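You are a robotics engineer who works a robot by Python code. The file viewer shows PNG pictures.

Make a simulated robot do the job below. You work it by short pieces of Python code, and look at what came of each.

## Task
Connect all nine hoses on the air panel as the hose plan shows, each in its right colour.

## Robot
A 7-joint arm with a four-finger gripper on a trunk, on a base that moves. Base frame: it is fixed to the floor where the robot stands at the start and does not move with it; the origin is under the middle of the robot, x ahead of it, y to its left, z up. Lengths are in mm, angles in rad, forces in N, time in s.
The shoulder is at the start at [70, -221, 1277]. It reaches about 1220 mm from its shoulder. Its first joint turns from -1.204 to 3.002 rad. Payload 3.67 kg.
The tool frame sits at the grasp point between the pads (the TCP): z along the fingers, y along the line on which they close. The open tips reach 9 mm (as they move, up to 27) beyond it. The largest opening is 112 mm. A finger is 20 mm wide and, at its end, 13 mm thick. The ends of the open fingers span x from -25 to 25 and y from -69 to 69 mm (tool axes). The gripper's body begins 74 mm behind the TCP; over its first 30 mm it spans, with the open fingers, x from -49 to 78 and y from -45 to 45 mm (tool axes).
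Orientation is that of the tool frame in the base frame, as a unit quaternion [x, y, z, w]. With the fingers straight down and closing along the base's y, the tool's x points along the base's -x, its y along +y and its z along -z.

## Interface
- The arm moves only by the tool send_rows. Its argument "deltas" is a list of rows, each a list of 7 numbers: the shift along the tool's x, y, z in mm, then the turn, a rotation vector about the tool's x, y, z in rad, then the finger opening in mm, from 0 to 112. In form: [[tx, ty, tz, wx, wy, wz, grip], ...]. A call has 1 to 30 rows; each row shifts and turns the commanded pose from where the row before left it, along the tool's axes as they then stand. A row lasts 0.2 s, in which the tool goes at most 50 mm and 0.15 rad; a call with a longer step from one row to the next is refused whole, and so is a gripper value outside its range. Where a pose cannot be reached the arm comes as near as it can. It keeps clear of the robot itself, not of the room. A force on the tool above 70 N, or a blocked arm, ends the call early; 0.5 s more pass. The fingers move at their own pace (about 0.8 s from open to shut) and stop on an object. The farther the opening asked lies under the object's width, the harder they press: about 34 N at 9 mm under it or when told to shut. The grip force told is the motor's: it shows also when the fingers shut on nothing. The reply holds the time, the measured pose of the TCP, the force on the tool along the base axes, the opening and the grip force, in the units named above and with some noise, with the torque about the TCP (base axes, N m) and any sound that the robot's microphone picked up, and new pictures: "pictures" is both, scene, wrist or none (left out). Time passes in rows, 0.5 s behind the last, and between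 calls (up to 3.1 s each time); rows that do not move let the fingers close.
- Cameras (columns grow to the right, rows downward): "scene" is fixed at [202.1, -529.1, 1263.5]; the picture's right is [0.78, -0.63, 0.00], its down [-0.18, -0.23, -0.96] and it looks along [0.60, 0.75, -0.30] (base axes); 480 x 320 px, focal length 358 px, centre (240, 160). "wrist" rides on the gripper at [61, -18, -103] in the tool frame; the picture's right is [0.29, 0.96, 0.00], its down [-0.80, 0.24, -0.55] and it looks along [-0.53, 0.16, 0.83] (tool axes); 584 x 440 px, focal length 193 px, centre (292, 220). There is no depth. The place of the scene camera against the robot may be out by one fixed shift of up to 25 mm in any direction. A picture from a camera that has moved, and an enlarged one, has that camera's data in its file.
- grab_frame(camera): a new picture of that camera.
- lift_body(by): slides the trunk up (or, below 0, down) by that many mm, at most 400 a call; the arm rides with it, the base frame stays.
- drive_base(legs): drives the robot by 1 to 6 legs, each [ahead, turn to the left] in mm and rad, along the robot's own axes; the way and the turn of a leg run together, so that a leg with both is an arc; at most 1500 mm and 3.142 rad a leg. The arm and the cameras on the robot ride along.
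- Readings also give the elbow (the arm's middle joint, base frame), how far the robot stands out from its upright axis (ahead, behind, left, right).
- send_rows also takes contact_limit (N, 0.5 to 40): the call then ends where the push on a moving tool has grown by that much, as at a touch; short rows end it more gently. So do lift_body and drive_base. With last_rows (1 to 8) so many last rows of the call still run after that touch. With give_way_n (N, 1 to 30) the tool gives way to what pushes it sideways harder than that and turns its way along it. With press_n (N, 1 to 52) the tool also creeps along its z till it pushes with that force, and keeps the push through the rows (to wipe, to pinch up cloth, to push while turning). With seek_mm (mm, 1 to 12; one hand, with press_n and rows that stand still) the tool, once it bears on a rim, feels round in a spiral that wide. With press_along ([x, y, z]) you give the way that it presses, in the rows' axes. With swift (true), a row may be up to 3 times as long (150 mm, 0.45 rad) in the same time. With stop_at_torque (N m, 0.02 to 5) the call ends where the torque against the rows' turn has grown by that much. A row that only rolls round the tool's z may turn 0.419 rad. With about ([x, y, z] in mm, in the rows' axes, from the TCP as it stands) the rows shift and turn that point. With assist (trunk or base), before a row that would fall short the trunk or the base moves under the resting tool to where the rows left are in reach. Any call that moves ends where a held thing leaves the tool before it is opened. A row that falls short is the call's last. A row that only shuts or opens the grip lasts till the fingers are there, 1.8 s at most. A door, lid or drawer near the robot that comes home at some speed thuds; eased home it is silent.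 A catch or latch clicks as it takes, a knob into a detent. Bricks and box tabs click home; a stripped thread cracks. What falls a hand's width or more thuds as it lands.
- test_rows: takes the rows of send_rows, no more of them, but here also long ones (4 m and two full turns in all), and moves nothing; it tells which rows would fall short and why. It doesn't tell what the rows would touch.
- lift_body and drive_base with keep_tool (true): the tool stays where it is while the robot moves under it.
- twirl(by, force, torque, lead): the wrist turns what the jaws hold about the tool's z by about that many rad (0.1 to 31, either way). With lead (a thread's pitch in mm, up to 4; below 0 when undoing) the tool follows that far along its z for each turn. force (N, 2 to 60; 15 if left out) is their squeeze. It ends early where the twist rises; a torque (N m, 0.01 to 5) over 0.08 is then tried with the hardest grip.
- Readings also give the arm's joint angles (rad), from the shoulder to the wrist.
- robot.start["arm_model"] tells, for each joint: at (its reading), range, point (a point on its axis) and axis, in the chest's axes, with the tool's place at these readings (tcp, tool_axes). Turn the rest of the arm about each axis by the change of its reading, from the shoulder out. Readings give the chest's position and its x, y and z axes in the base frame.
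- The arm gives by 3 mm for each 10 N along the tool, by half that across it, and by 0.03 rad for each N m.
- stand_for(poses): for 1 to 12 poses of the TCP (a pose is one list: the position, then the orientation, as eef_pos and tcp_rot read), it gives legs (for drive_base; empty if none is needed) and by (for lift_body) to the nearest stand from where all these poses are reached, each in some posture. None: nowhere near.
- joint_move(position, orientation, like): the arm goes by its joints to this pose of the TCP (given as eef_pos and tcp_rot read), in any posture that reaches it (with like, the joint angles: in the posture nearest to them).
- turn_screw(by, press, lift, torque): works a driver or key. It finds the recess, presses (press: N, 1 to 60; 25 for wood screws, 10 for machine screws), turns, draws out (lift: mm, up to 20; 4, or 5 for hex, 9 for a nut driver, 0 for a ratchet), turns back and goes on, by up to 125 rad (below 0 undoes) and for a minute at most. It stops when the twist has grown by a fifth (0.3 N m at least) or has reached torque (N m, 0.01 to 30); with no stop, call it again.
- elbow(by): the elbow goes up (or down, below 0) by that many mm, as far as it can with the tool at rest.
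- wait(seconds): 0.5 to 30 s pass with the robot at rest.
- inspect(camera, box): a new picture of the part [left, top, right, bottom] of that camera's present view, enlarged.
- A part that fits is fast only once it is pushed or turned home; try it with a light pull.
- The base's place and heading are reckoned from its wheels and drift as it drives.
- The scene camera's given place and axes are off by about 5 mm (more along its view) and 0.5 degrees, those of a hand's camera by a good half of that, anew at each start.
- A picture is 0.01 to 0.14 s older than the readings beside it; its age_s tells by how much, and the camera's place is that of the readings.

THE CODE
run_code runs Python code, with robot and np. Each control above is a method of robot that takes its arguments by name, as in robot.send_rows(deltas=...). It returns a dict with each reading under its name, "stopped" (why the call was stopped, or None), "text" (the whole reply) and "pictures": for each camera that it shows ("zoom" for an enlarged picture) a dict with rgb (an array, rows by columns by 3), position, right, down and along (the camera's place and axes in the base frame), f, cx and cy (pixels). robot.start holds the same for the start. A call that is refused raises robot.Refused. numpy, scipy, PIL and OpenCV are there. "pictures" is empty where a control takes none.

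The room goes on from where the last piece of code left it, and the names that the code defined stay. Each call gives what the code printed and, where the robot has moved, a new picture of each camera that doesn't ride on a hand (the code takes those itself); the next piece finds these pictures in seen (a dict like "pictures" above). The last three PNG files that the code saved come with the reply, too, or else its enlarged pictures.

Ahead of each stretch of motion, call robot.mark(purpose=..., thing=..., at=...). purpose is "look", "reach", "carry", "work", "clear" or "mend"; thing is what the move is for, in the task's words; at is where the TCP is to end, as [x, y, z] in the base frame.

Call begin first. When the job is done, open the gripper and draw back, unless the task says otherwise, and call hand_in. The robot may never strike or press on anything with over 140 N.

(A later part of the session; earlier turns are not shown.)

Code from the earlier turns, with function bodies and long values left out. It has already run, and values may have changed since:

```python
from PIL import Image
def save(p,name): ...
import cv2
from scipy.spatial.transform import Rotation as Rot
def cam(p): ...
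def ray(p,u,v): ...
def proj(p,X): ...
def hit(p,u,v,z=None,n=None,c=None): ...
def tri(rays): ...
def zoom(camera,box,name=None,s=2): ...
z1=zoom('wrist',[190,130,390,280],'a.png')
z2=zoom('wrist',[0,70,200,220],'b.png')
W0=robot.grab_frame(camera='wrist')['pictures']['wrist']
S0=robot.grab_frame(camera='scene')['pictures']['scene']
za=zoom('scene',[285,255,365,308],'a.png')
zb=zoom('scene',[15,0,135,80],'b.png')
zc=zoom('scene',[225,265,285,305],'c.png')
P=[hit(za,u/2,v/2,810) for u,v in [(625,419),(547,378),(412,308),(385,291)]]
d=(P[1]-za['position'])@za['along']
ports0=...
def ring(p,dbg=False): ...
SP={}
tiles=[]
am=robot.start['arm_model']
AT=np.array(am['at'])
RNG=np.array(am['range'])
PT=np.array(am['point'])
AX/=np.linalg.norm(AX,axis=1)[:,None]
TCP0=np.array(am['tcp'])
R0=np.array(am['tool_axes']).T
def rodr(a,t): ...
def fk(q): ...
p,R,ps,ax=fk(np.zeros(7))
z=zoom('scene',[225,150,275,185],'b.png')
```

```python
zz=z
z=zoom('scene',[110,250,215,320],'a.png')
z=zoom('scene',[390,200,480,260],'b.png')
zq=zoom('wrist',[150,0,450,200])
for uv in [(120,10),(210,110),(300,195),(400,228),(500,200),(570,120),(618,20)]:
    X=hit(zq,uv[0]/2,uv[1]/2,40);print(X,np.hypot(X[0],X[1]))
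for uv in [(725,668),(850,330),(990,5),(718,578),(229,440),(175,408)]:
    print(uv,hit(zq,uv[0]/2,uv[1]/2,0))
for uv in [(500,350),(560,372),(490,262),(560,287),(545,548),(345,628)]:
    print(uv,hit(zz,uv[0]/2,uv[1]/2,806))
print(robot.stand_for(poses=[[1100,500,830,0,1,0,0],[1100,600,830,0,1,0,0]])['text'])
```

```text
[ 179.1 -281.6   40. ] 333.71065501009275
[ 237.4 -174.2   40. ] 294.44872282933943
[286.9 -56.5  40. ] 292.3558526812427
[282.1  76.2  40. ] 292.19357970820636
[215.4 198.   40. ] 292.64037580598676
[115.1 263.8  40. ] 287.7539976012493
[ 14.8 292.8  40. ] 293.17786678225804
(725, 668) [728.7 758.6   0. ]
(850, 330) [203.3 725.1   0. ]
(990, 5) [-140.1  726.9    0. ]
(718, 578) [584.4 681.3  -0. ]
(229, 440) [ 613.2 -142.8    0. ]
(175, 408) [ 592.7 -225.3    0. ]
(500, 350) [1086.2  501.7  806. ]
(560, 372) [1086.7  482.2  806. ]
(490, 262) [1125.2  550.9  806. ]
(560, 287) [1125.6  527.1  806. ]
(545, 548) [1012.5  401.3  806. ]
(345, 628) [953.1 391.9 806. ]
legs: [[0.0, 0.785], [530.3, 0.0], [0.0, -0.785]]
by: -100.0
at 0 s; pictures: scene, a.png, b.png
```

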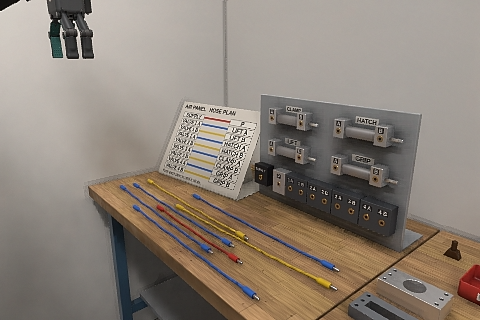

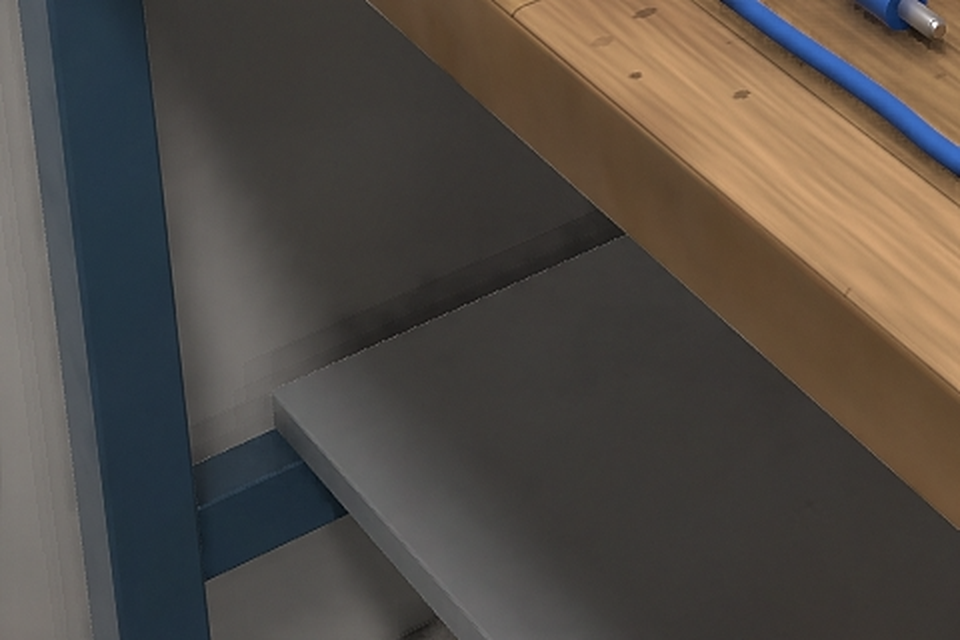

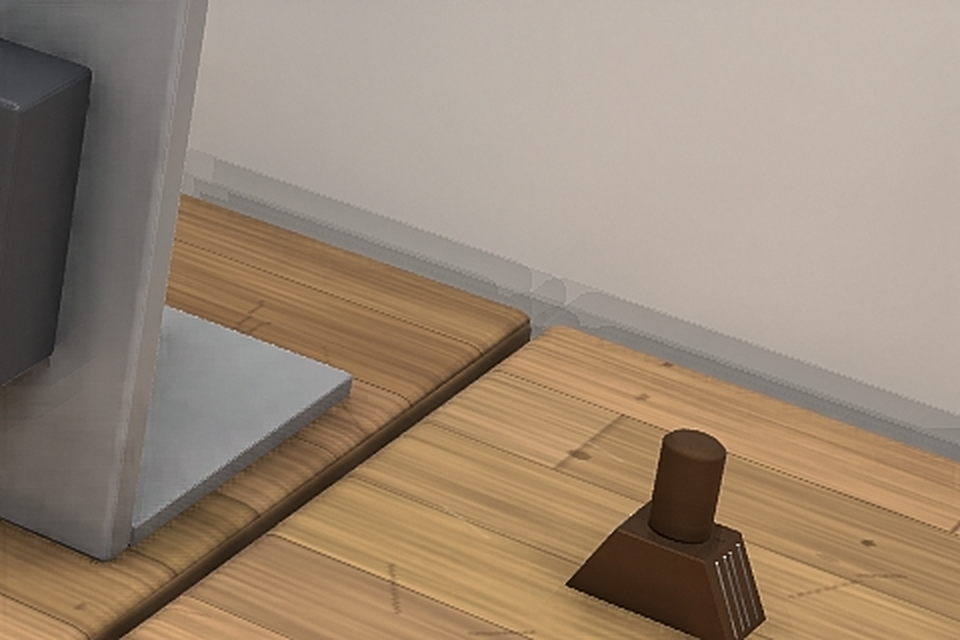

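```python
from scipy.optimize import least_squares
def Rz(a): return rodr(np.array([0,0,1.]),a)
def ori(yaw,th,roll=0):
    # hand points along heading yaw, pitched th below level, camera on top (deg); roll about the level plug axis
    a,t=np.radians(yaw),np.radians(th)
    z=np.array([np.cos(t),0,-np.sin(t)]);x=np.array([np.sin(t),0,np.cos(t)])
    return Rz(a)@rodr(np.array([1.,0,0]),np.radians(roll))@np.stack([x,np.cross(z,x),z],1)
def ik_all(p,R,base,zc=1277.4,n=24):
    Rb=Rz(base[2]);pc=Rb.T@(p-np.array([base[0],base[1],zc]));Rc=Rb.T@R
    S=np.array([69.8,-221.4,0.1]);W=pc-Rc[:,2]*221.5;d=W-S;D=np.linalg.norm(d)
    a=np.hypot(520,36.4);b=np.hypot(480,36.6)
    if D>a+b-5: return []
    u=d/D;up=np.array([0,0,1.])-u*u[2];up/=np.linalg.norm(up);rt=np.cross(u,up)
    l=(a*a-b*b+D*D)/(2*D);r=np.sqrt(a*a-l*l);out=[]
    for sw in np.arange(-60,121,15):
        E=S+u*l+r*(np.cos(np.radians(sw))*up+np.sin(np.radians(sw))*rt)
        best=None
        for q0 in ([1.5,.5,1.5,1.5,0,1,0],[1.5,.5,1.5,1.5,2,1,0],[1.5,.5,1.5,1.5,-2,1,0],[1.5,.5,1.5,1.5,0,-1,0],[1.5,.5,1.5,1.5,1.5,1,2.5],[1.5,.5,1.5,1.5,1.5,1,-2.5]):
            def f(q):
                P,Rr,ps,_=fk(q);return np.r_[P-pc,200*Rot.from_matrix(Rr@Rc.T).as_rotvec(),.3*(ps[3]-E)]
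            s=least_squares(f,q0,bounds=(RNG[:,0],RNG[:,1]),max_nfev=40)
            if s.cost<10: best=s.x;break
        if best is not None: out.append((sw,best,Rb@E+np.array([base[0],base[1],zc])))
    return out
import time;t=time.time()
np.set_printoptions(precision=2,suppress=True,linewidth=170)
for base in [(0,0,0),(0,150,np.radians(45))]:
    print('base',base)
    for n,p,R in [('pickR H6',[717,115,835],ori(-90,20)),('ins 2A',[885,50,905],ori(0,20)),('pickL',[680,420,835],ori(90,20))]:
        print(n)
        for sw,q,E in ik_all(np.array(p,float),R,base)[::2]: print('  ',sw,q,E.round())
print(time.time()-t)
```

```text
base (0, 0, 0)
pickR H6
   45 [ 1.5  -0.38  0.68  0.96  1.68  2.01  2.81] [ 541.   -7. 1213.]
ins 2A
   0 [ 1.97 -0.39  0.16  1.66  0.48  0.97  3.  ] [ 524.  -18. 1432.]
   30 [ 1.85 -0.04  0.51  1.66  0.35  1.14  2.58] [ 577. -183. 1390.]
   60 [1.61 0.24 0.9  1.66 0.17 1.24 2.17] [ 582. -319. 1275.]
   90 [ 1.25  0.4   1.39  1.66 -0.04  1.27  1.75] [ 537. -390. 1118.]
   120 [ 0.86  0.37  1.91  1.66 -0.24  1.21  1.33] [ 454. -376.  961.]
pickL
   30 [ 1.68 -0.31  0.5   1.33  1.68 -0.69  0.29] [ 560.  -44. 1300.]
   60 [ 1.48 -0.08  0.89  1.33  1.19 -0.36  0.38] [ 582. -153. 1209.]
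   90 [ 1.21  0.06  1.31  1.33 -0.36 -0.2   1.55] [ 554. -219. 1084.]
   120 [ 0.9   0.07  1.76  1.33  1.74  0.46 -0.92] [ 482. -224.  959.]
base (0, 150, np.float64(0.7853981633974483))
pickR H6
   -60 [ 1.54 -0.4  -0.81  1.77  0.02 -0.84 -0.88] [ 416.  518. 1233.]
   -30 [ 1.77 -0.1  -0.43  1.77  2.56  0.95  2.75] [ 543.  435. 1345.]
   0 [ 1.86  0.27 -0.08  1.77 -1.05 -1.26 -0.07] [ 653.  288. 1387.]
   30 [ 1.82  0.66  0.29  1.77 -1.38 -1.65  0.08] [ 718.  116. 1345.]
ins 2A
   -60 [ 1.63 -0.04 -0.82  2.11  0.2   1.22 -2.17] [ 577.  409. 1286.]
   -30 [ 1.92  0.29 -0.57  2.11  0.12  1.3  -2.66] [ 661.  258. 1415.]
   15 [ 2.25  0.89 -0.32  2.11 -0.04  1.33  2.9 ] [ 688.  -57. 1450.]
   45 [ 2.54  1.31 -0.29  2.11 -0.15  1.28  2.42] [ 633. -245. 1359.]
   75 [ 2.19  1.76  0.35  2.11 -0.22  1.2   1.93] [ 535. -354. 1201.]
   105 [ 2.55  2.18  0.3   2.11 -0.24  1.09  1.42] [ 421. -356. 1019.]
pickL
   -60 [ 1.53 -0.32 -0.79  1.95  2.54 -1.96  0.45] [ 462.  495. 1234.]
   -30 [ 1.77  0.02 -0.43  1.95  2.19 -1.65  0.13] [ 590.  388. 1350.]
   0 [ 1.89  0.42 -0.14  1.95  1.94 -1.25 -0.09] [ 685.  214. 1392.]
   30 [ 1.88  0.84  0.19  1.95 -1.4   0.82  2.92] [ 722.   19. 1350.]
   60 [ 1.48  1.2   0.87  1.95 -1.65  0.37  2.88] [ 690. -145. 1234.]
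   90 [ 0.27  1.19  2.32  1.95 -0.94 -0.11  1.92] [ 599. -233. 1075.]
10.007207155227661
at 0 s; pictures: none, as the robot has not moved
```

```python
def vori(yaw,lean=0,roll=0):
    # upright hand, plug stem toward heading yaw along the tool's -x, top leaning back by lean, roll>0 leans the top to the right (deg)
    a,l=np.radians(yaw),np.radians(lean)
    z=np.array([np.sin(l),0,-np.cos(l)]);x=np.array([-np.cos(l),0,-np.sin(l)])
    return Rz(a)@rodr(np.array([1.,0,0]),np.radians(roll))@np.stack([x,np.cross(z,x),z],1)
for base,zc in [((170,340,np.radians(25)),1377.)]:
    print('base',base,Rz(base[2])@np.array([70,-221,0])+np.array([base[0],base[1],zc]))
    for n,p,R in [('pickR H1',[588,-50,830],vori(-90,3)),('pickR H2',[612,140,830],vori(-90,3)),('pickR H5',[728,-125,830],vori(-90,3)),('ins 4B',[878,-154,900],vori(0,4)),('ins SUP',[878,262,900],vori(0,4)),('ins CA',[885,217,1095],vori(0,0)),('pickL',[600,400,830],vori(90,3)),('hid',[1086,560,830],vori(90,3))]:
        print(n)
        for sw,q,E in ik_all(np.array(p,float),R,base,zc)[::2]: print('  ',sw,q,E.round())
```

```text
base (170, 340, np.float64(0.4363323129985824)) [ 326.84  169.29 1377.  ]
pickR H1
   -60 [ 1.56  0.24 -0.66  2.32 -0.8   0.93  2.32] [ 841.  250. 1342.]
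   -30 [ 1.84  0.62 -0.54  2.32 -0.57  0.61  1.77] [ 829.   53. 1458.]
   0 [ 2.19  1.02 -0.55  2.32  0.09  0.48  0.82] [ 724. -146. 1500.]
   30 [ 0.03  1.79  1.92  2.32  0.66  0.67 -0.04] [ 554. -293. 1458.]
   60 [ 1.6   1.98  0.64  2.32  0.82  1.02 -0.53] [ 364. -350. 1342.]
   90 [ 2.04  2.37  0.52  2.32  0.78  1.37 -0.9 ] [ 207. -300. 1184.]
pickR H2
   -60 [ 1.53 -0.39 -0.62  2.4  -0.72  0.96  2.86] [ 692.  537. 1328.]
   -30 [ 1.75  0.02 -0.35  2.4  -0.47  0.67  2.29] [ 806.  365. 1436.]
   0 [ 1.87  0.48 -0.14  2.4   0.1   0.57  1.43] [ 838.  138. 1476.]
   30 [1.88 0.95 0.09 2.4  0.58 0.75 0.64] [ 779.  -84. 1436.]
   60 [1.37 1.38 0.81 2.4  0.75 1.07 0.14] [ 645. -241. 1328.]
   120 [ 2.56  2.42  0.03  2.4  -2.56 -1.72  2.49] [ 307. -221. 1031.]
pickR H5
   -60 [ 1.59  0.26 -0.81  2.03  1.98 -0.84 -0.43] [ 844.  234. 1364.]
   -30 [ 1.9   0.58 -0.64  2.03  1.98 -0.42 -0.74] [ 826.   65. 1487.]
   0 [-0.9   2.2   2.57  2.04  0.24  0.12  0.72] [ 734. -117. 1533.]
   30 [-0.28  1.86  2.31  2.03  1.18  0.5  -0.5 ] [ 593. -266. 1487.]
   60 [ 1.48  1.84  0.89  2.03  1.14  0.93 -0.78] [ 440. -340. 1364.]
   90 [ 2.16  2.18  0.57  2.03  1.    1.33 -1.02] [ 318. -320. 1195.]
   120 [ 2.5   2.53  0.63  2.03  0.76  1.69 -1.32] [ 257. -211. 1027.]
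ins 4B
   -60 [ 1.68  0.26 -0.96  1.81  1.71 -0.94 -1.67] [ 843.  231. 1409.]
   -30 [ 2.    0.52 -0.74  1.81  1.39 -0.51 -1.65] [ 817.   89. 1534.]
   0 [-0.83  2.31  2.55  1.81  0.21 -0.17 -0.75] [ 738.  -79. 1580.]
   30 [-0.42  1.98  2.55  1.81  1.83  0.45 -2.64] [ 627. -228. 1534.]
   60 [ 0.89  1.73  1.61  1.81  1.47  0.87 -2.58] [ 513. -317. 1409.]
   90 [ 2.28  1.96  0.6   1.81  1.22  1.29 -2.69] [ 427. -323. 1238.]
   120 [ 2.69  2.3   0.59  1.81  0.93  1.66 -2.89] [ 393. -245. 1067.]
ins SUP
   -45 [ 1.86 -0.36 -0.62  2.    1.76 -0.67 -1.19] [ 695.  520. 1491.]
   -15 [ 2.05  0.02 -0.28  2.    1.62 -0.22 -1.32] [ 769.  351. 1585.]
   15 [ 2.1   0.44  0.02  2.    1.52  0.24 -1.48] [ 804.  147. 1585.]
   45 [ 1.99  0.86  0.4   2.    1.37  0.69 -1.6 ] [ 792.  -38. 1491.]
   75 [ 1.42  1.16  1.2   2.    1.21  1.13 -1.76] [ 734. -153. 1329.]
   105 [ 0.46  1.06  2.39  2.    1.    1.54 -1.97] [ 647. -168. 1141.]
ins CA
   -45 [ 2.17 -0.35 -0.74  2.1   1.27 -0.83 -0.95] [ 647.  490. 1634.]
   -15 [ 2.41  0.02 -0.41  2.1   0.66 -0.43 -0.5 ] [ 675.  306. 1740.]
   15 [ 2.53  0.43 -0.14  2.1   2.48  0.43 -2.47] [ 693.   93. 1740.]
   45 [ 2.53  0.87  0.15  2.1   1.87  0.83 -2.02] [ 698.  -93. 1634.]
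   75 [ 2.11  1.26  0.82  2.1   1.59  1.29 -1.93] [ 687. -201. 1449.]
   105 [ 0.67  1.21  2.49  2.1   1.35  1.75 -1.98] [ 664. -203. 1237.]
pickL
   0 [ 1.9  -0.23  0.08  2.3  -0.1   0.44 -0.81] [ 720.  485. 1507.]
   30 [ 1.81  0.22  0.33  2.3   0.62  0.58 -1.81] [ 827.  289. 1464.]
   60 [ 1.56  0.62  0.69  2.3   0.84  0.92 -2.35] [ 842.   95. 1346.]
   90 [ 1.04  0.88  1.31  2.3   0.83  1.29 -2.72] [ 762.  -44. 1186.]
   120 [ 0.34  0.81  2.1   2.3  -2.45 -1.63  0.07] [ 609.  -92. 1025.]
hid
   -45 [ 1.56 -0.36 -0.72  1.02  1.11 -0.87 -1.64] [ 706.  525. 1346.]
   -15 [ 1.68 -0.15 -0.23  1.02  0.46 -0.69 -1.37] [ 766.  449. 1397.]
   15 [ 1.68  0.09  0.24  1.02 -0.32 -0.67 -0.95] [ 815.  352. 1397.]
   45 [ 1.56  0.31  0.72  1.02 -1.   -0.83 -0.65] [ 839.  258. 1346.]
   75 [ 1.34  0.44  1.27  1.02 -1.51 -1.08 -0.55] [ 834.  194. 1257.]
   105 [ 1.07  0.45  1.85  1.02 -1.95 -1.34 -0.59] [ 798.  177. 1155.]
at 0 s; pictures: none, as the robot has not moved
```

```python
ST={}
def upd(r):
    ST['p']=np.array(r['eef_pos'],float);ST['R']=Rot.from_quat(r['tcp_rot']).as_matrix();ST['r']=r
    return r
def show(r):
    print({k:r.get(k) for k in ('stopped','clock','eef_pos','force','ft_torque','finger_gap','grasp_force','joint angles','elbow')})
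    ex=[l for l in r['text'].split('\n') if not any(l.startswith(k) for k in ('clock','eef_pos','tcp_rot','force:','ft_torque','finger_gap','grasp_force','joint angles','elbow','trunk travel','robot x','stands out','chest '))]
    if ex: print(ex)
robot.mark(purpose='reach',thing='red hose',at=[423,333,1252])
r=upd(robot.drive_base(legs=[[0,0.524]],keep_tool=True));print(r['text'])
```

```text
clock: 4.9
eef_pos: [428.6, 326.9, 1251.0]
tcp_rot: [0.009, 1.0, 0.0, 0.0]
force: [0.5, 0.9, -0.2]
ft_torque: [-0.01, 0.02, 0.0]
finger_gap: 111.7
grasp_force: 0.0
joint angles: [1.97, 0.428, 1.571, 2.046, 1.97, 1.552, -1.004]
elbow: [650.3, -99.8, 1467.3]
trunk travel left (down, up): [-725.0, 115.0]
robot x, y, heading: [-2.0, 0.8, 0.513]
stands out: [619.0, 280.0, 300.0, 474.0]
chest position: [1.5, -2.4, 1277.8]
chest axes: [[0.8737, 0.4866, -0.0003], [-0.4866, 0.8737, 0.0006], [0.0006, -0.0003, 1.0]]
at 5 s; pictures: scene
```

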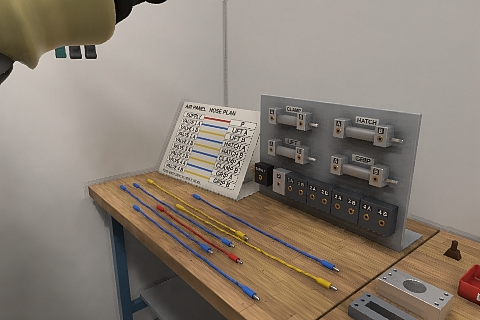

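```python
from scipy.spatial.transform import Slerp
from scipy.interpolate import PchipInterpolator
ST['g']=112.
def plan(wps,v=40.,w=0.12,p0=None,R0_=None,g0=None,minrows=1,ease=True):
    """wps: list of (pos,R,grip or None). Smooth path through them; returns rows."""
    p=[np.array(ST['p'] if p0 is None else p0,float)];Rs=[ST['R'] if R0_ is None else R0_];g=[ST['g'] if g0 is None else g0]
    for a,b,c in wps:
        p.append(np.array(a,float));Rs.append(Rs[-1] if b is None else b);g.append(g[-1] if c is None else c)
    s=[0.]
    for i in range(1,len(p)):
        s.append(s[-1]+max(np.linalg.norm(p[i]-p[i-1])/v,Rot.from_matrix(Rs[i-1].T@Rs[i]).magnitude()/w,1e-3))
    s=np.array(s);P=PchipInterpolator(s,np.array(p));sl=Slerp(s,Rot.from_matrix(np.array(Rs)))
    n=max(minrows,int(np.ceil(s[-1]+(1.5 if ease and s[-1]>1.5 else 0))))
    while True:
        wt=np.ones(n)
        if ease and n>=4: wt[0]=wt[-1]=.4;wt[1]=wt[-2]=.85
        u=np.minimum(np.r_[0,np.cumsum(wt)]/wt.sum()*s[-1],s[-1])
        PP=P(u);RR=sl(u).as_matrix();G=np.interp(u,s,g)
        rows=[list(RR[i].T@(PP[i+1]-PP[i]))+list(Rot.from_matrix(RR[i].T@RR[i+1]).as_rotvec())+[float(G[i+1])] for i in range(n)]
        a=np.array(rows)
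        if np.linalg.norm(a[:,:3],axis=1).max()<49 and np.linalg.norm(a[:,3:6],axis=1).max()<.147: break
        n+=1
    return [[float(x) for x in r] for r in rows]
def test(rows):
    for i in range(0,1):
        print(robot.test_rows(deltas=rows[:30])['text'])
def run(rows,quiet=False,**kw):
    r=None
    for i in range(0,len(rows),30):
        r=upd(robot.send_rows(deltas=rows[i:i+30],**kw));ST['g']=rows[i:i+30][-1][6]
        if r['stopped']: break
    if not quiet: show(r)
    return r
def go(wps,v=40.,w=.12,minrows=1,quiet=False,**kw):
    r=run(plan(wps,v,w,minrows=minrows),quiet,**kw)
    e=ST['p']-np.array(wps[-1][0])
    if not quiet: print('pos err',e, 'rot err',None if wps[-1][1] is None else np.degrees(Rot.from_matrix(ST['R']@wps[-1][1].T).as_rotvec()))
    return r
def wrist(name=None,s=2):
    p=robot.grab_frame(camera='wrist')['pictures']['wrist']
    if name: Image.fromarray(p['rgb']).resize((int(584*s),int(440*s)),Image.LANCZOS).save(name)
    return p
def scene(name=None,s=2):
    p=robot.grab_frame(camera='scene')['pictures']['scene']
    if name: Image.fromarray(p['rgb']).resize((int(480*s),int(320*s)),Image.LANCZOS).save(name)
    return p
wp=[([610,130,1040],vori(-55,2),50)]
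rows=plan(wp);print(len(rows));test(rows)
rows2=plan([([610,130,1040],vori(-55,2),50),([639,66,870],vori(-90,3),20)]);test(rows2)
```

```text
11
every row is in reach
every row is in reach
at 5 s; pictures: scene
```

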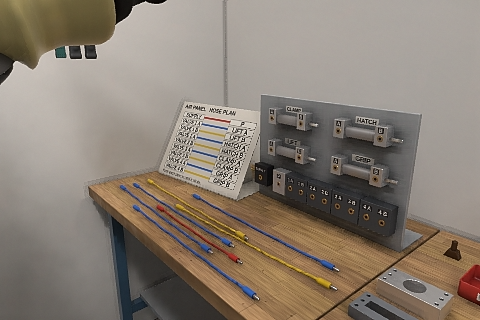

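```python
robot.mark(purpose='reach',thing='red hose',at=[639,66,830])
r=go(wp)
W1=wrist('a.png');print({k:v for k,v in W1.items() if k!='rgb'})
S1=scene('b.png')
```

```text
{'stopped': None, 'clock': 8.4, 'eef_pos': [611.2, 128.3, 1038.9], 'force': [0.1, 0.2, -0.3], 'ft_torque': [-0.04, -0.01, 0.02], 'finger_gap': 49.7, 'grasp_force': 0.0, 'joint angles': [1.822, 0.909, 1.239, 2.182, 1.609, 1.405, -0.429], 'elbow': [654.2, -334.9, 1351.6]}
["joints allow a turn about the tool's z of: [3.316, -2.443]"]
pos err [ 1.2 -1.7 -1.1] rot err [-0.07  0.1  -0.03]
{'position': array([ 559. ,  171.9, 1140.2]), 'right': array([ 0.62,  0.78, -0.01]), 'down': array([ 0.64, -0.5 ,  0.58]), 'along': array([ 0.45, -0.36, -0.82]), 'f': 193.2, 'cx': 292.0, 'cy': 220.0, 'age_s': 0.038}
at 8 s; pictures: scene, a.png, b.png
```

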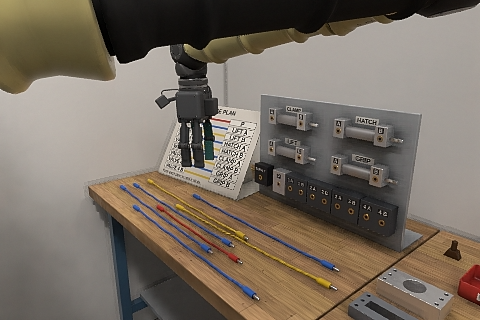

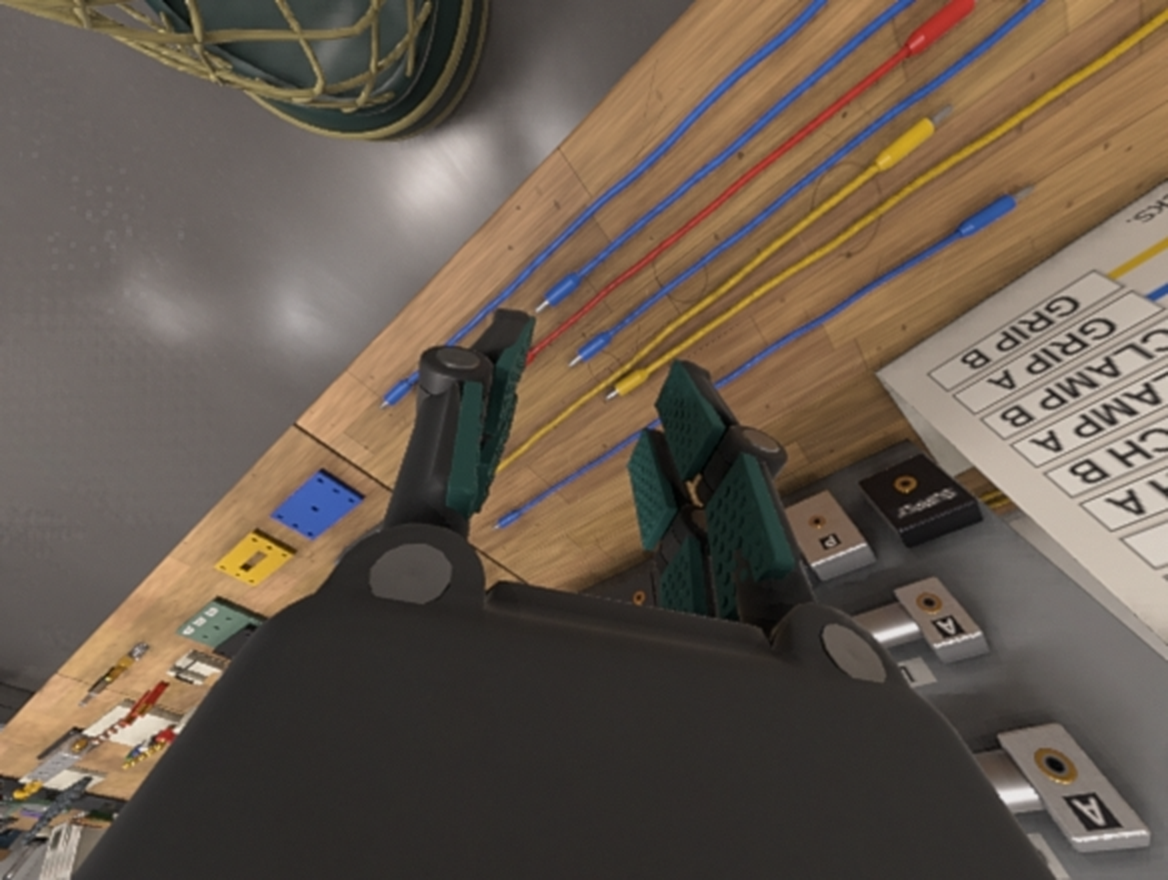

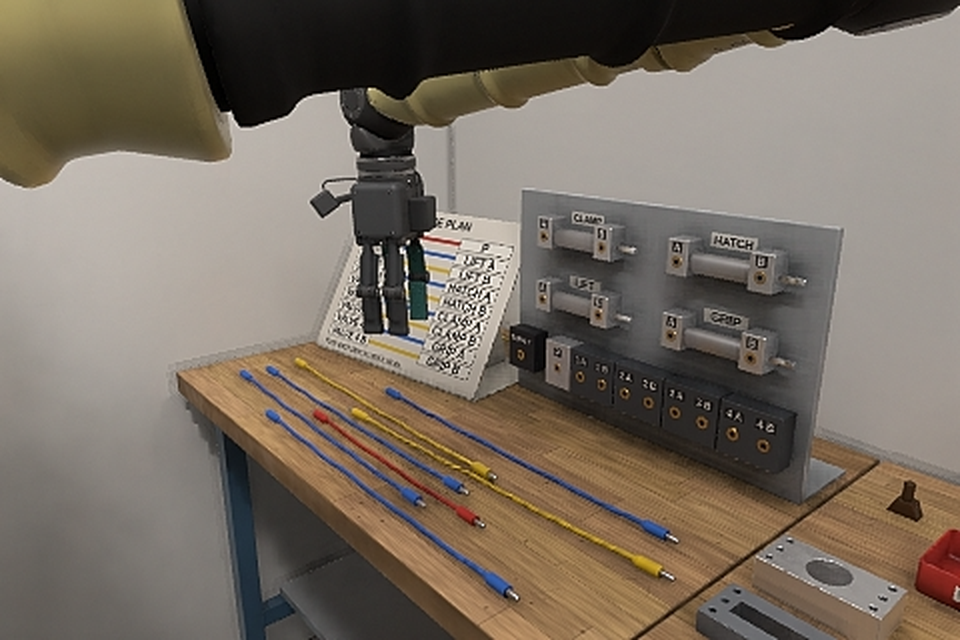

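```python
zh=zoom('scene',[125,40,275,175],'a.png',3)
zw=zoom('wrist',[440,215,540,290],'b.png')
zw2=zoom('wrist',[180,110,380,260],'c.png')
print(zh['rgb'].shape,zh['f'],zh['cx'],zh['cy'])
POSE1=(ST['p'].copy(),ST['R'].copy())
def wring(X,half=14,W=None):
    W=W or wrist();c=proj(W,X)
    l=int(np.clip(c[0]-half*4/3,0,584-half*8/3));t=int(np.clip(c[1]-half,0,440-2*half))
    p=zoom('wrist',[l,t,l+int(half*8/3),t+2*half]);return p
for k,uv in {'SUP':(905,484),'P':(817,522),'LA':(929,602),'CA':(1055,766)}.items():
    print(k,tri([SP[k],ray(W1,uv[0]/2,uv[1]/2)]))
```

```text
(320, 480, 3) 848.0 334.8 284.4
SUP (array([908.73, 249.45, 883.76]), [0.8214158531243092, 0.821415853124388])
P (array([911.58, 172.47, 882.91]), [0.40873577199494454, 0.408735771994968])
LA (array([909.35, 206.17, 980.81]), [0.714010752267105, 0.7140107522671423])
CA (array([ 908.68,  205.46, 1073.74]), [1.4146926901519552, 1.4146926901519714])
at 8 s; pictures: a.png, b.png, c.png
```

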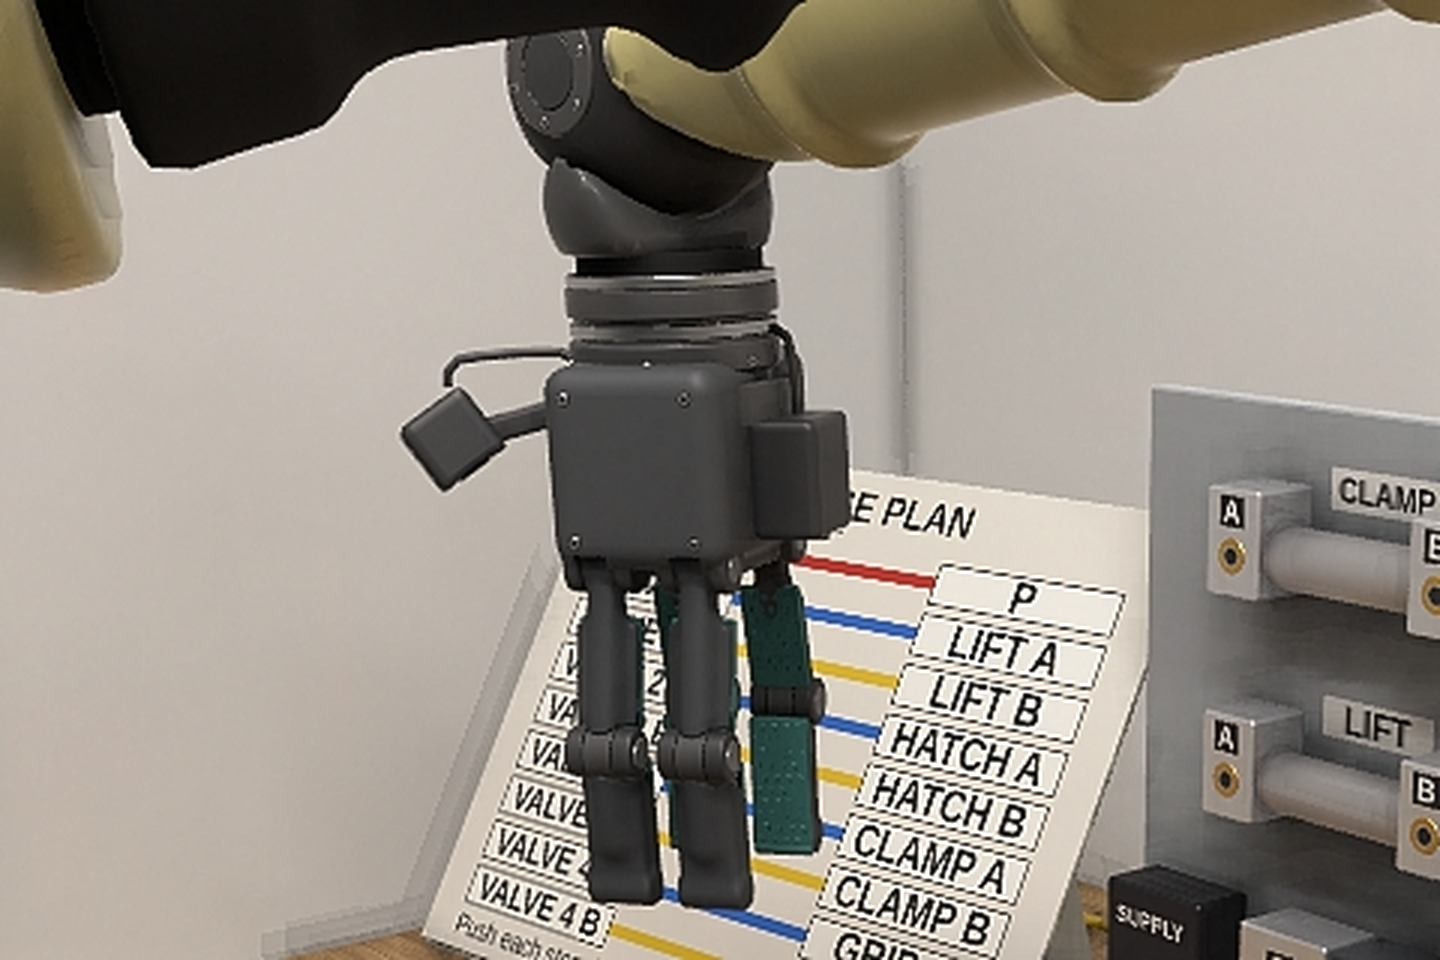

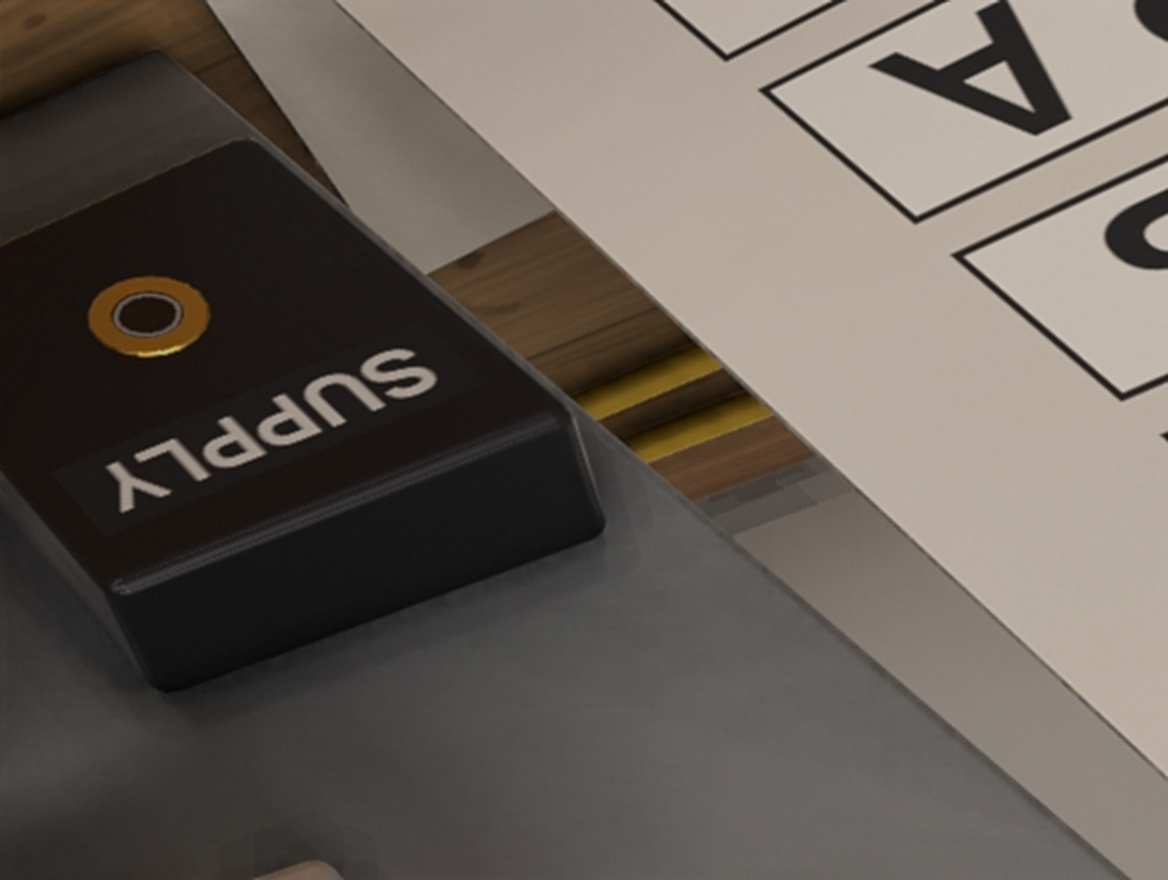

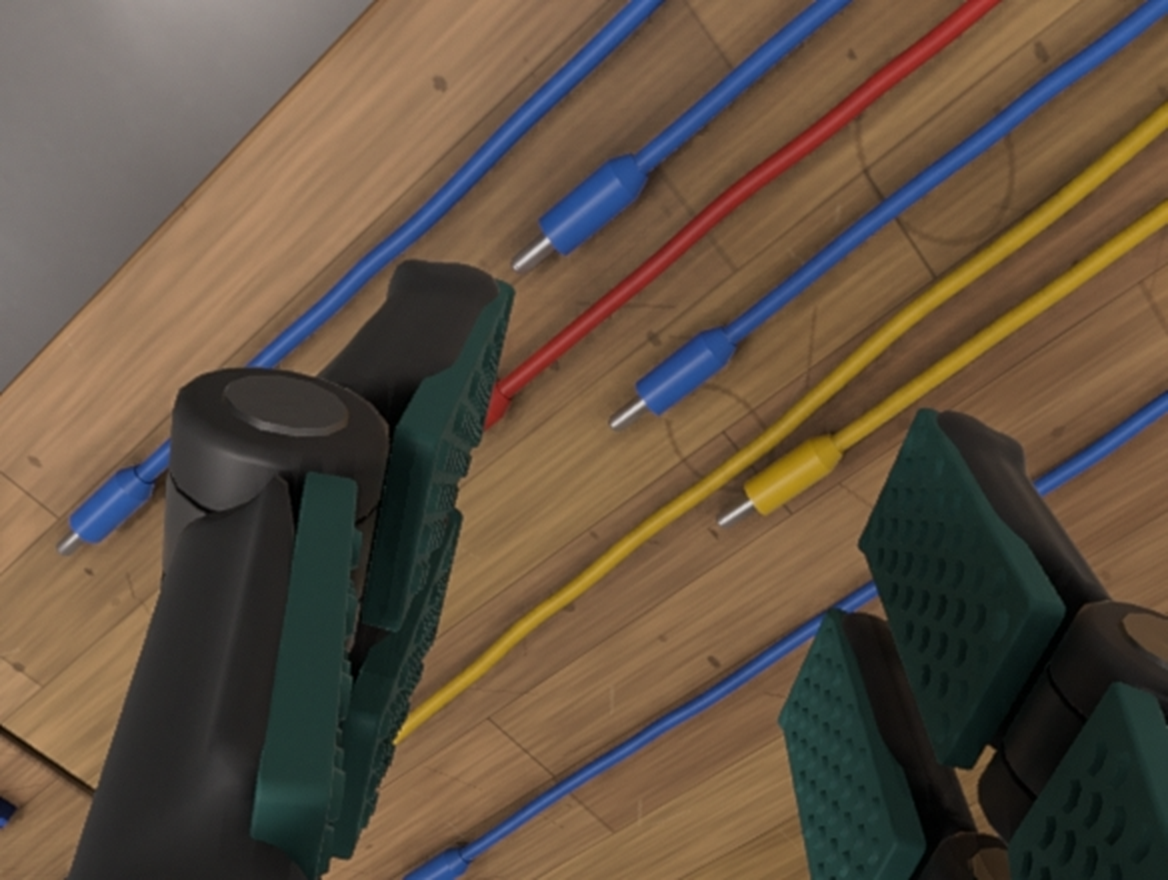

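```python
from scipy import ndimage
def cmask(rgb,col):
    im=cv2.GaussianBlur(rgb,(3,3),0).astype(float);r,g,b=im[...,0],im[...,1],im[...,2];s=r+g+b+1e-6
    if col=='red': m=(r/s>.56)&(g/(r+1e-6)<.48)&(r>35)
    elif col=='blue': m=(b/s>.43)&(b>g*1.2)&(b>30)
    else: m=(b/(g+1e-6)<.40)&(g/(r+1e-6)>.70)&(r>40)
    m=cv2.morphologyEx(m.astype(np.uint8),cv2.MORPH_CLOSE,np.ones((5,5)))
    return cv2.morphologyEx(m,cv2.MORPH_OPEN,np.ones((3,3)))
def sdf(m): return ndimage.distance_transform_edt(1-m)-ndimage.distance_transform_edt(m)
DIM=dict(r=6.5,L=26.,c=6.,rc=4.2,s=15.)
def dirv(yaw,pit): return np.array([np.cos(yaw)*np.cos(pit),np.sin(yaw)*np.cos(pit),np.sin(pit)])
def circ(C,u,r,n=48):
    a=np.cross(u,[0,0,1.]) if abs(u[2])<.95 else np.cross(u,[1.,0,0]);a/=np.linalg.norm(a);b=np.cross(u,a);t=np.linspace(0,2*np.pi,n,endpoint=False)
    return C+r*(np.outer(np.cos(t),a)+np.outer(np.sin(t),b))
def outline(p,F,u,D=DIM,n=60):
    pts=np.vstack([proj(p,circ(F,u,D['r'])),proj(p,circ(F-u*D['L'],u,D['r'])),proj(p,circ(F-u*(D['L']+D['c']),u,D['rc']))])
    c=proj(p,F-u*D['L']/2);ax=proj(p,F)-c;a0=np.arctan2(ax[1],ax[0])
    h=pts[cv2.convexHull(pts.astype(np.float32),returnPoints=False)[:,0]]
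    ang=a0+np.linspace(-np.pi,np.pi,n,endpoint=False);d=np.stack([np.cos(ang),np.sin(ang)],1)
    e=np.roll(h,-1,0)-h;nr=np.stack([e[:,1],-e[:,0]],1);off=((h-c)*nr).sum(1);nr*=np.sign(off)[:,None];off=np.abs(off)
    dn=d@nr.T;t=np.where(dn>1e-9,off/np.maximum(dn,1e-9),1e9).min(1)
    return c+d*t[:,None]
def samp(img,q): return ndimage.map_coordinates(img,[q[:,1]-.5,q[:,0]-.5],order=1,mode='nearest')
def fitplug(views,col,F,u,zfix=None,D=DIM,name=None,flat=False):
    S=[sdf(cmask(p['rgb'],col)) for p in views]
    def un(x): return np.array([x[0],x[1],x[2] if zfix is None else zfix]),dirv(x[3]/30,0 if (flat or zfix is not None) else x[4]/30)
    def f(x):
        F_,u_=un(x);return np.concatenate([samp(s,outline(p,F_,u_,D))*((F_-p['position'])@p['along'])/p['f'] for p,s in zip(views,S)])
    x=np.r_[F,30*np.arctan2(u[1],u[0]),30*np.arcsin(u[2]/np.linalg.norm(u))]
    for sc,ls in((3,'soft_l1'),(.8,'cauchy'),(.3,'cauchy')):
        x0=x.copy();x=x0+least_squares(lambda d:np.r_[f(x0+d-1),.01*(d-1)],np.ones(5),loss=ls,f_scale=sc,diff_step=.03).x-1
    F_,u_=un(x);res=f(x)
    if name: drawplug(views,F_,u_,name,D)
    return F_,u_,float(np.mean(np.abs(res)<.4))
def drawplug(views,F_,u_,name,D=DIM):
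    ims=[]
    for p in views:
        k=600/p['rgb'].shape[0];im=cv2.resize(p['rgb'],None,fx=k,fy=k,interpolation=cv2.INTER_CUBIC)
        for q in np.vstack([outline(p,F_,u_,D),proj(p,circ(F_+u_*(D['s']-1),u_,3,12)),proj(p,(F_+u_*D['s'])[None])]): cv2.circle(im,(int(q[0]*k),int(q[1]*k)),2,(0,255,0),-1)
        ims.append(im)
    Image.fromarray(np.hstack(ims)).save(name)
CAL={'scene':np.zeros(6),'wrist':np.zeros(6)}
def corr(p,c):
    M=np.stack([p['right'],p['down'],p['along']],1);U,_,Vt=np.linalg.svd(M);M=U@Vt
    M2=M@Rot.from_rotvec(c[3:]/1000).as_matrix();q=dict(p)
    q['position']=p['position']+M@c[:3];q['right'],q['down'],q['along']=M2.T;q['raw']=p
    return q
def look(camera,X,mm=40,name=None):
    p0=corr(robot.grab_frame(camera=camera)['pictures'][camera],CAL[camera]);H,Wd=p0['rgb'].shape[:2]
    c=proj(p0,X);h=max(mm*p0['f']/((np.asarray(X)-p0['position'])@p0['along']),8);h=min(h,H/2-1);w=h*Wd/H
    l=np.clip(c[0]-w,0,Wd-2*w);t=np.clip(c[1]-h,0,H-2*h)
    return corr(zoom(camera,[l,t,l+2*w,t+2*h],name),CAL[camera])
OBS=[]
def addobs(kind,name,p,uv,sig=1.):
    p=p.get('raw',p);OBS.append(dict(kind=kind,name=name,p={k:p[k] for k in('position','right','down','along','f','cx','cy')},uv=np.array(uv,float),sig=sig,pose=(ST['p'].copy(),ST['R'].copy())))
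tiles=[]
for k,uv in {'SUP':(905,484),'P':(817,522),'LA':(929,602),'CA':(1055,766),'2B':(638,598)}.items():
    u,v=uv[0]/2,uv[1]/2;h=24 if k=='CA' else 15
    p=zoom('wrist',[u-h*4/3,v-h,u+h*4/3,v+h]);es=ring(p)
    es=[e for e in es if 40<max(e[1])<260]
    im=p['rgb'].copy()
    if es:
        e=min(es,key=lambda e:np.hypot(e[0][0]-292,e[0][1]-220));cv2.ellipse(im,((e[0][0]-.5,e[0][1]-.5),e[1],e[2]),(0,255,0),2)
        print(k,e,tri([SP[k],ray(p,*e[0])]))
    tiles.append(im);globals()['zr_'+k]=p
Image.fromarray(np.vstack([np.hstack(tiles[:3]),np.hstack(tiles[3:]+[tiles[0]*0])])).save('a.png')
vs=[look('scene',[669,105,810],25),look('wrist',[665,105,810],30)]
print(fitplug(vs,'blue',np.array([665,95,811.]),np.array([0,-1.,0]),flat=True,name='b.png'))
vs=[look('scene',[717,110,810],25),look('wrist',[712,105,810],30)]
print(fitplug(vs,'yellow',np.array([712,97,811.]),np.array([0,-1.,0]),flat=True,name='c.png'))
```

```text
SUP ((302.3437194824219, 217.31224060058594), (97.09715270996094, 154.5780792236328), 86.20857238769531) (array([909.11, 249.96, 883.44]), [0.7178328806641012, 0.7178328806638897])
P ((300.2221984863281, 216.99168395996094), (96.87767028808594, 123.55989074707031), 83.43639373779297) (array([911.73, 172.74, 882.65]), [0.24605609951706614, 0.24605609951724788])
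LA ((301.98797607421875, 225.61427307128906), (137.62942504882812, 197.79412841796875), 107.3515396118164) (array([909.39, 206.09, 981.07]), [0.45887011305729225, 0.45887011305738196])
CA ((300.32427978515625, 217.8379364013672), (122.88233184814453, 221.65782165527344), 123.7560043334961) (array([ 909.15,  205.96, 1073.57]), [1.4559378180230125, 1.4559378180231681])
2B ((299.7514953613281, 217.81298828125), (72.15938568115234, 96.01436614990234), 28.633602142333984) (array([886.31, -15.9 , 900.3 ]), [1.6625195943885045, 1.6625195943884594])
(array([665.24,  81.57, 812.15]), array([ 0.03, -1.  ,  0.  ]), 0.45)
(array([710.07,  88.38, 814.2 ]), array([ 0.11, -0.99,  0.  ]), 0.2833333333333333)
at 8 s; pictures: a.png, b.png, c.png
```

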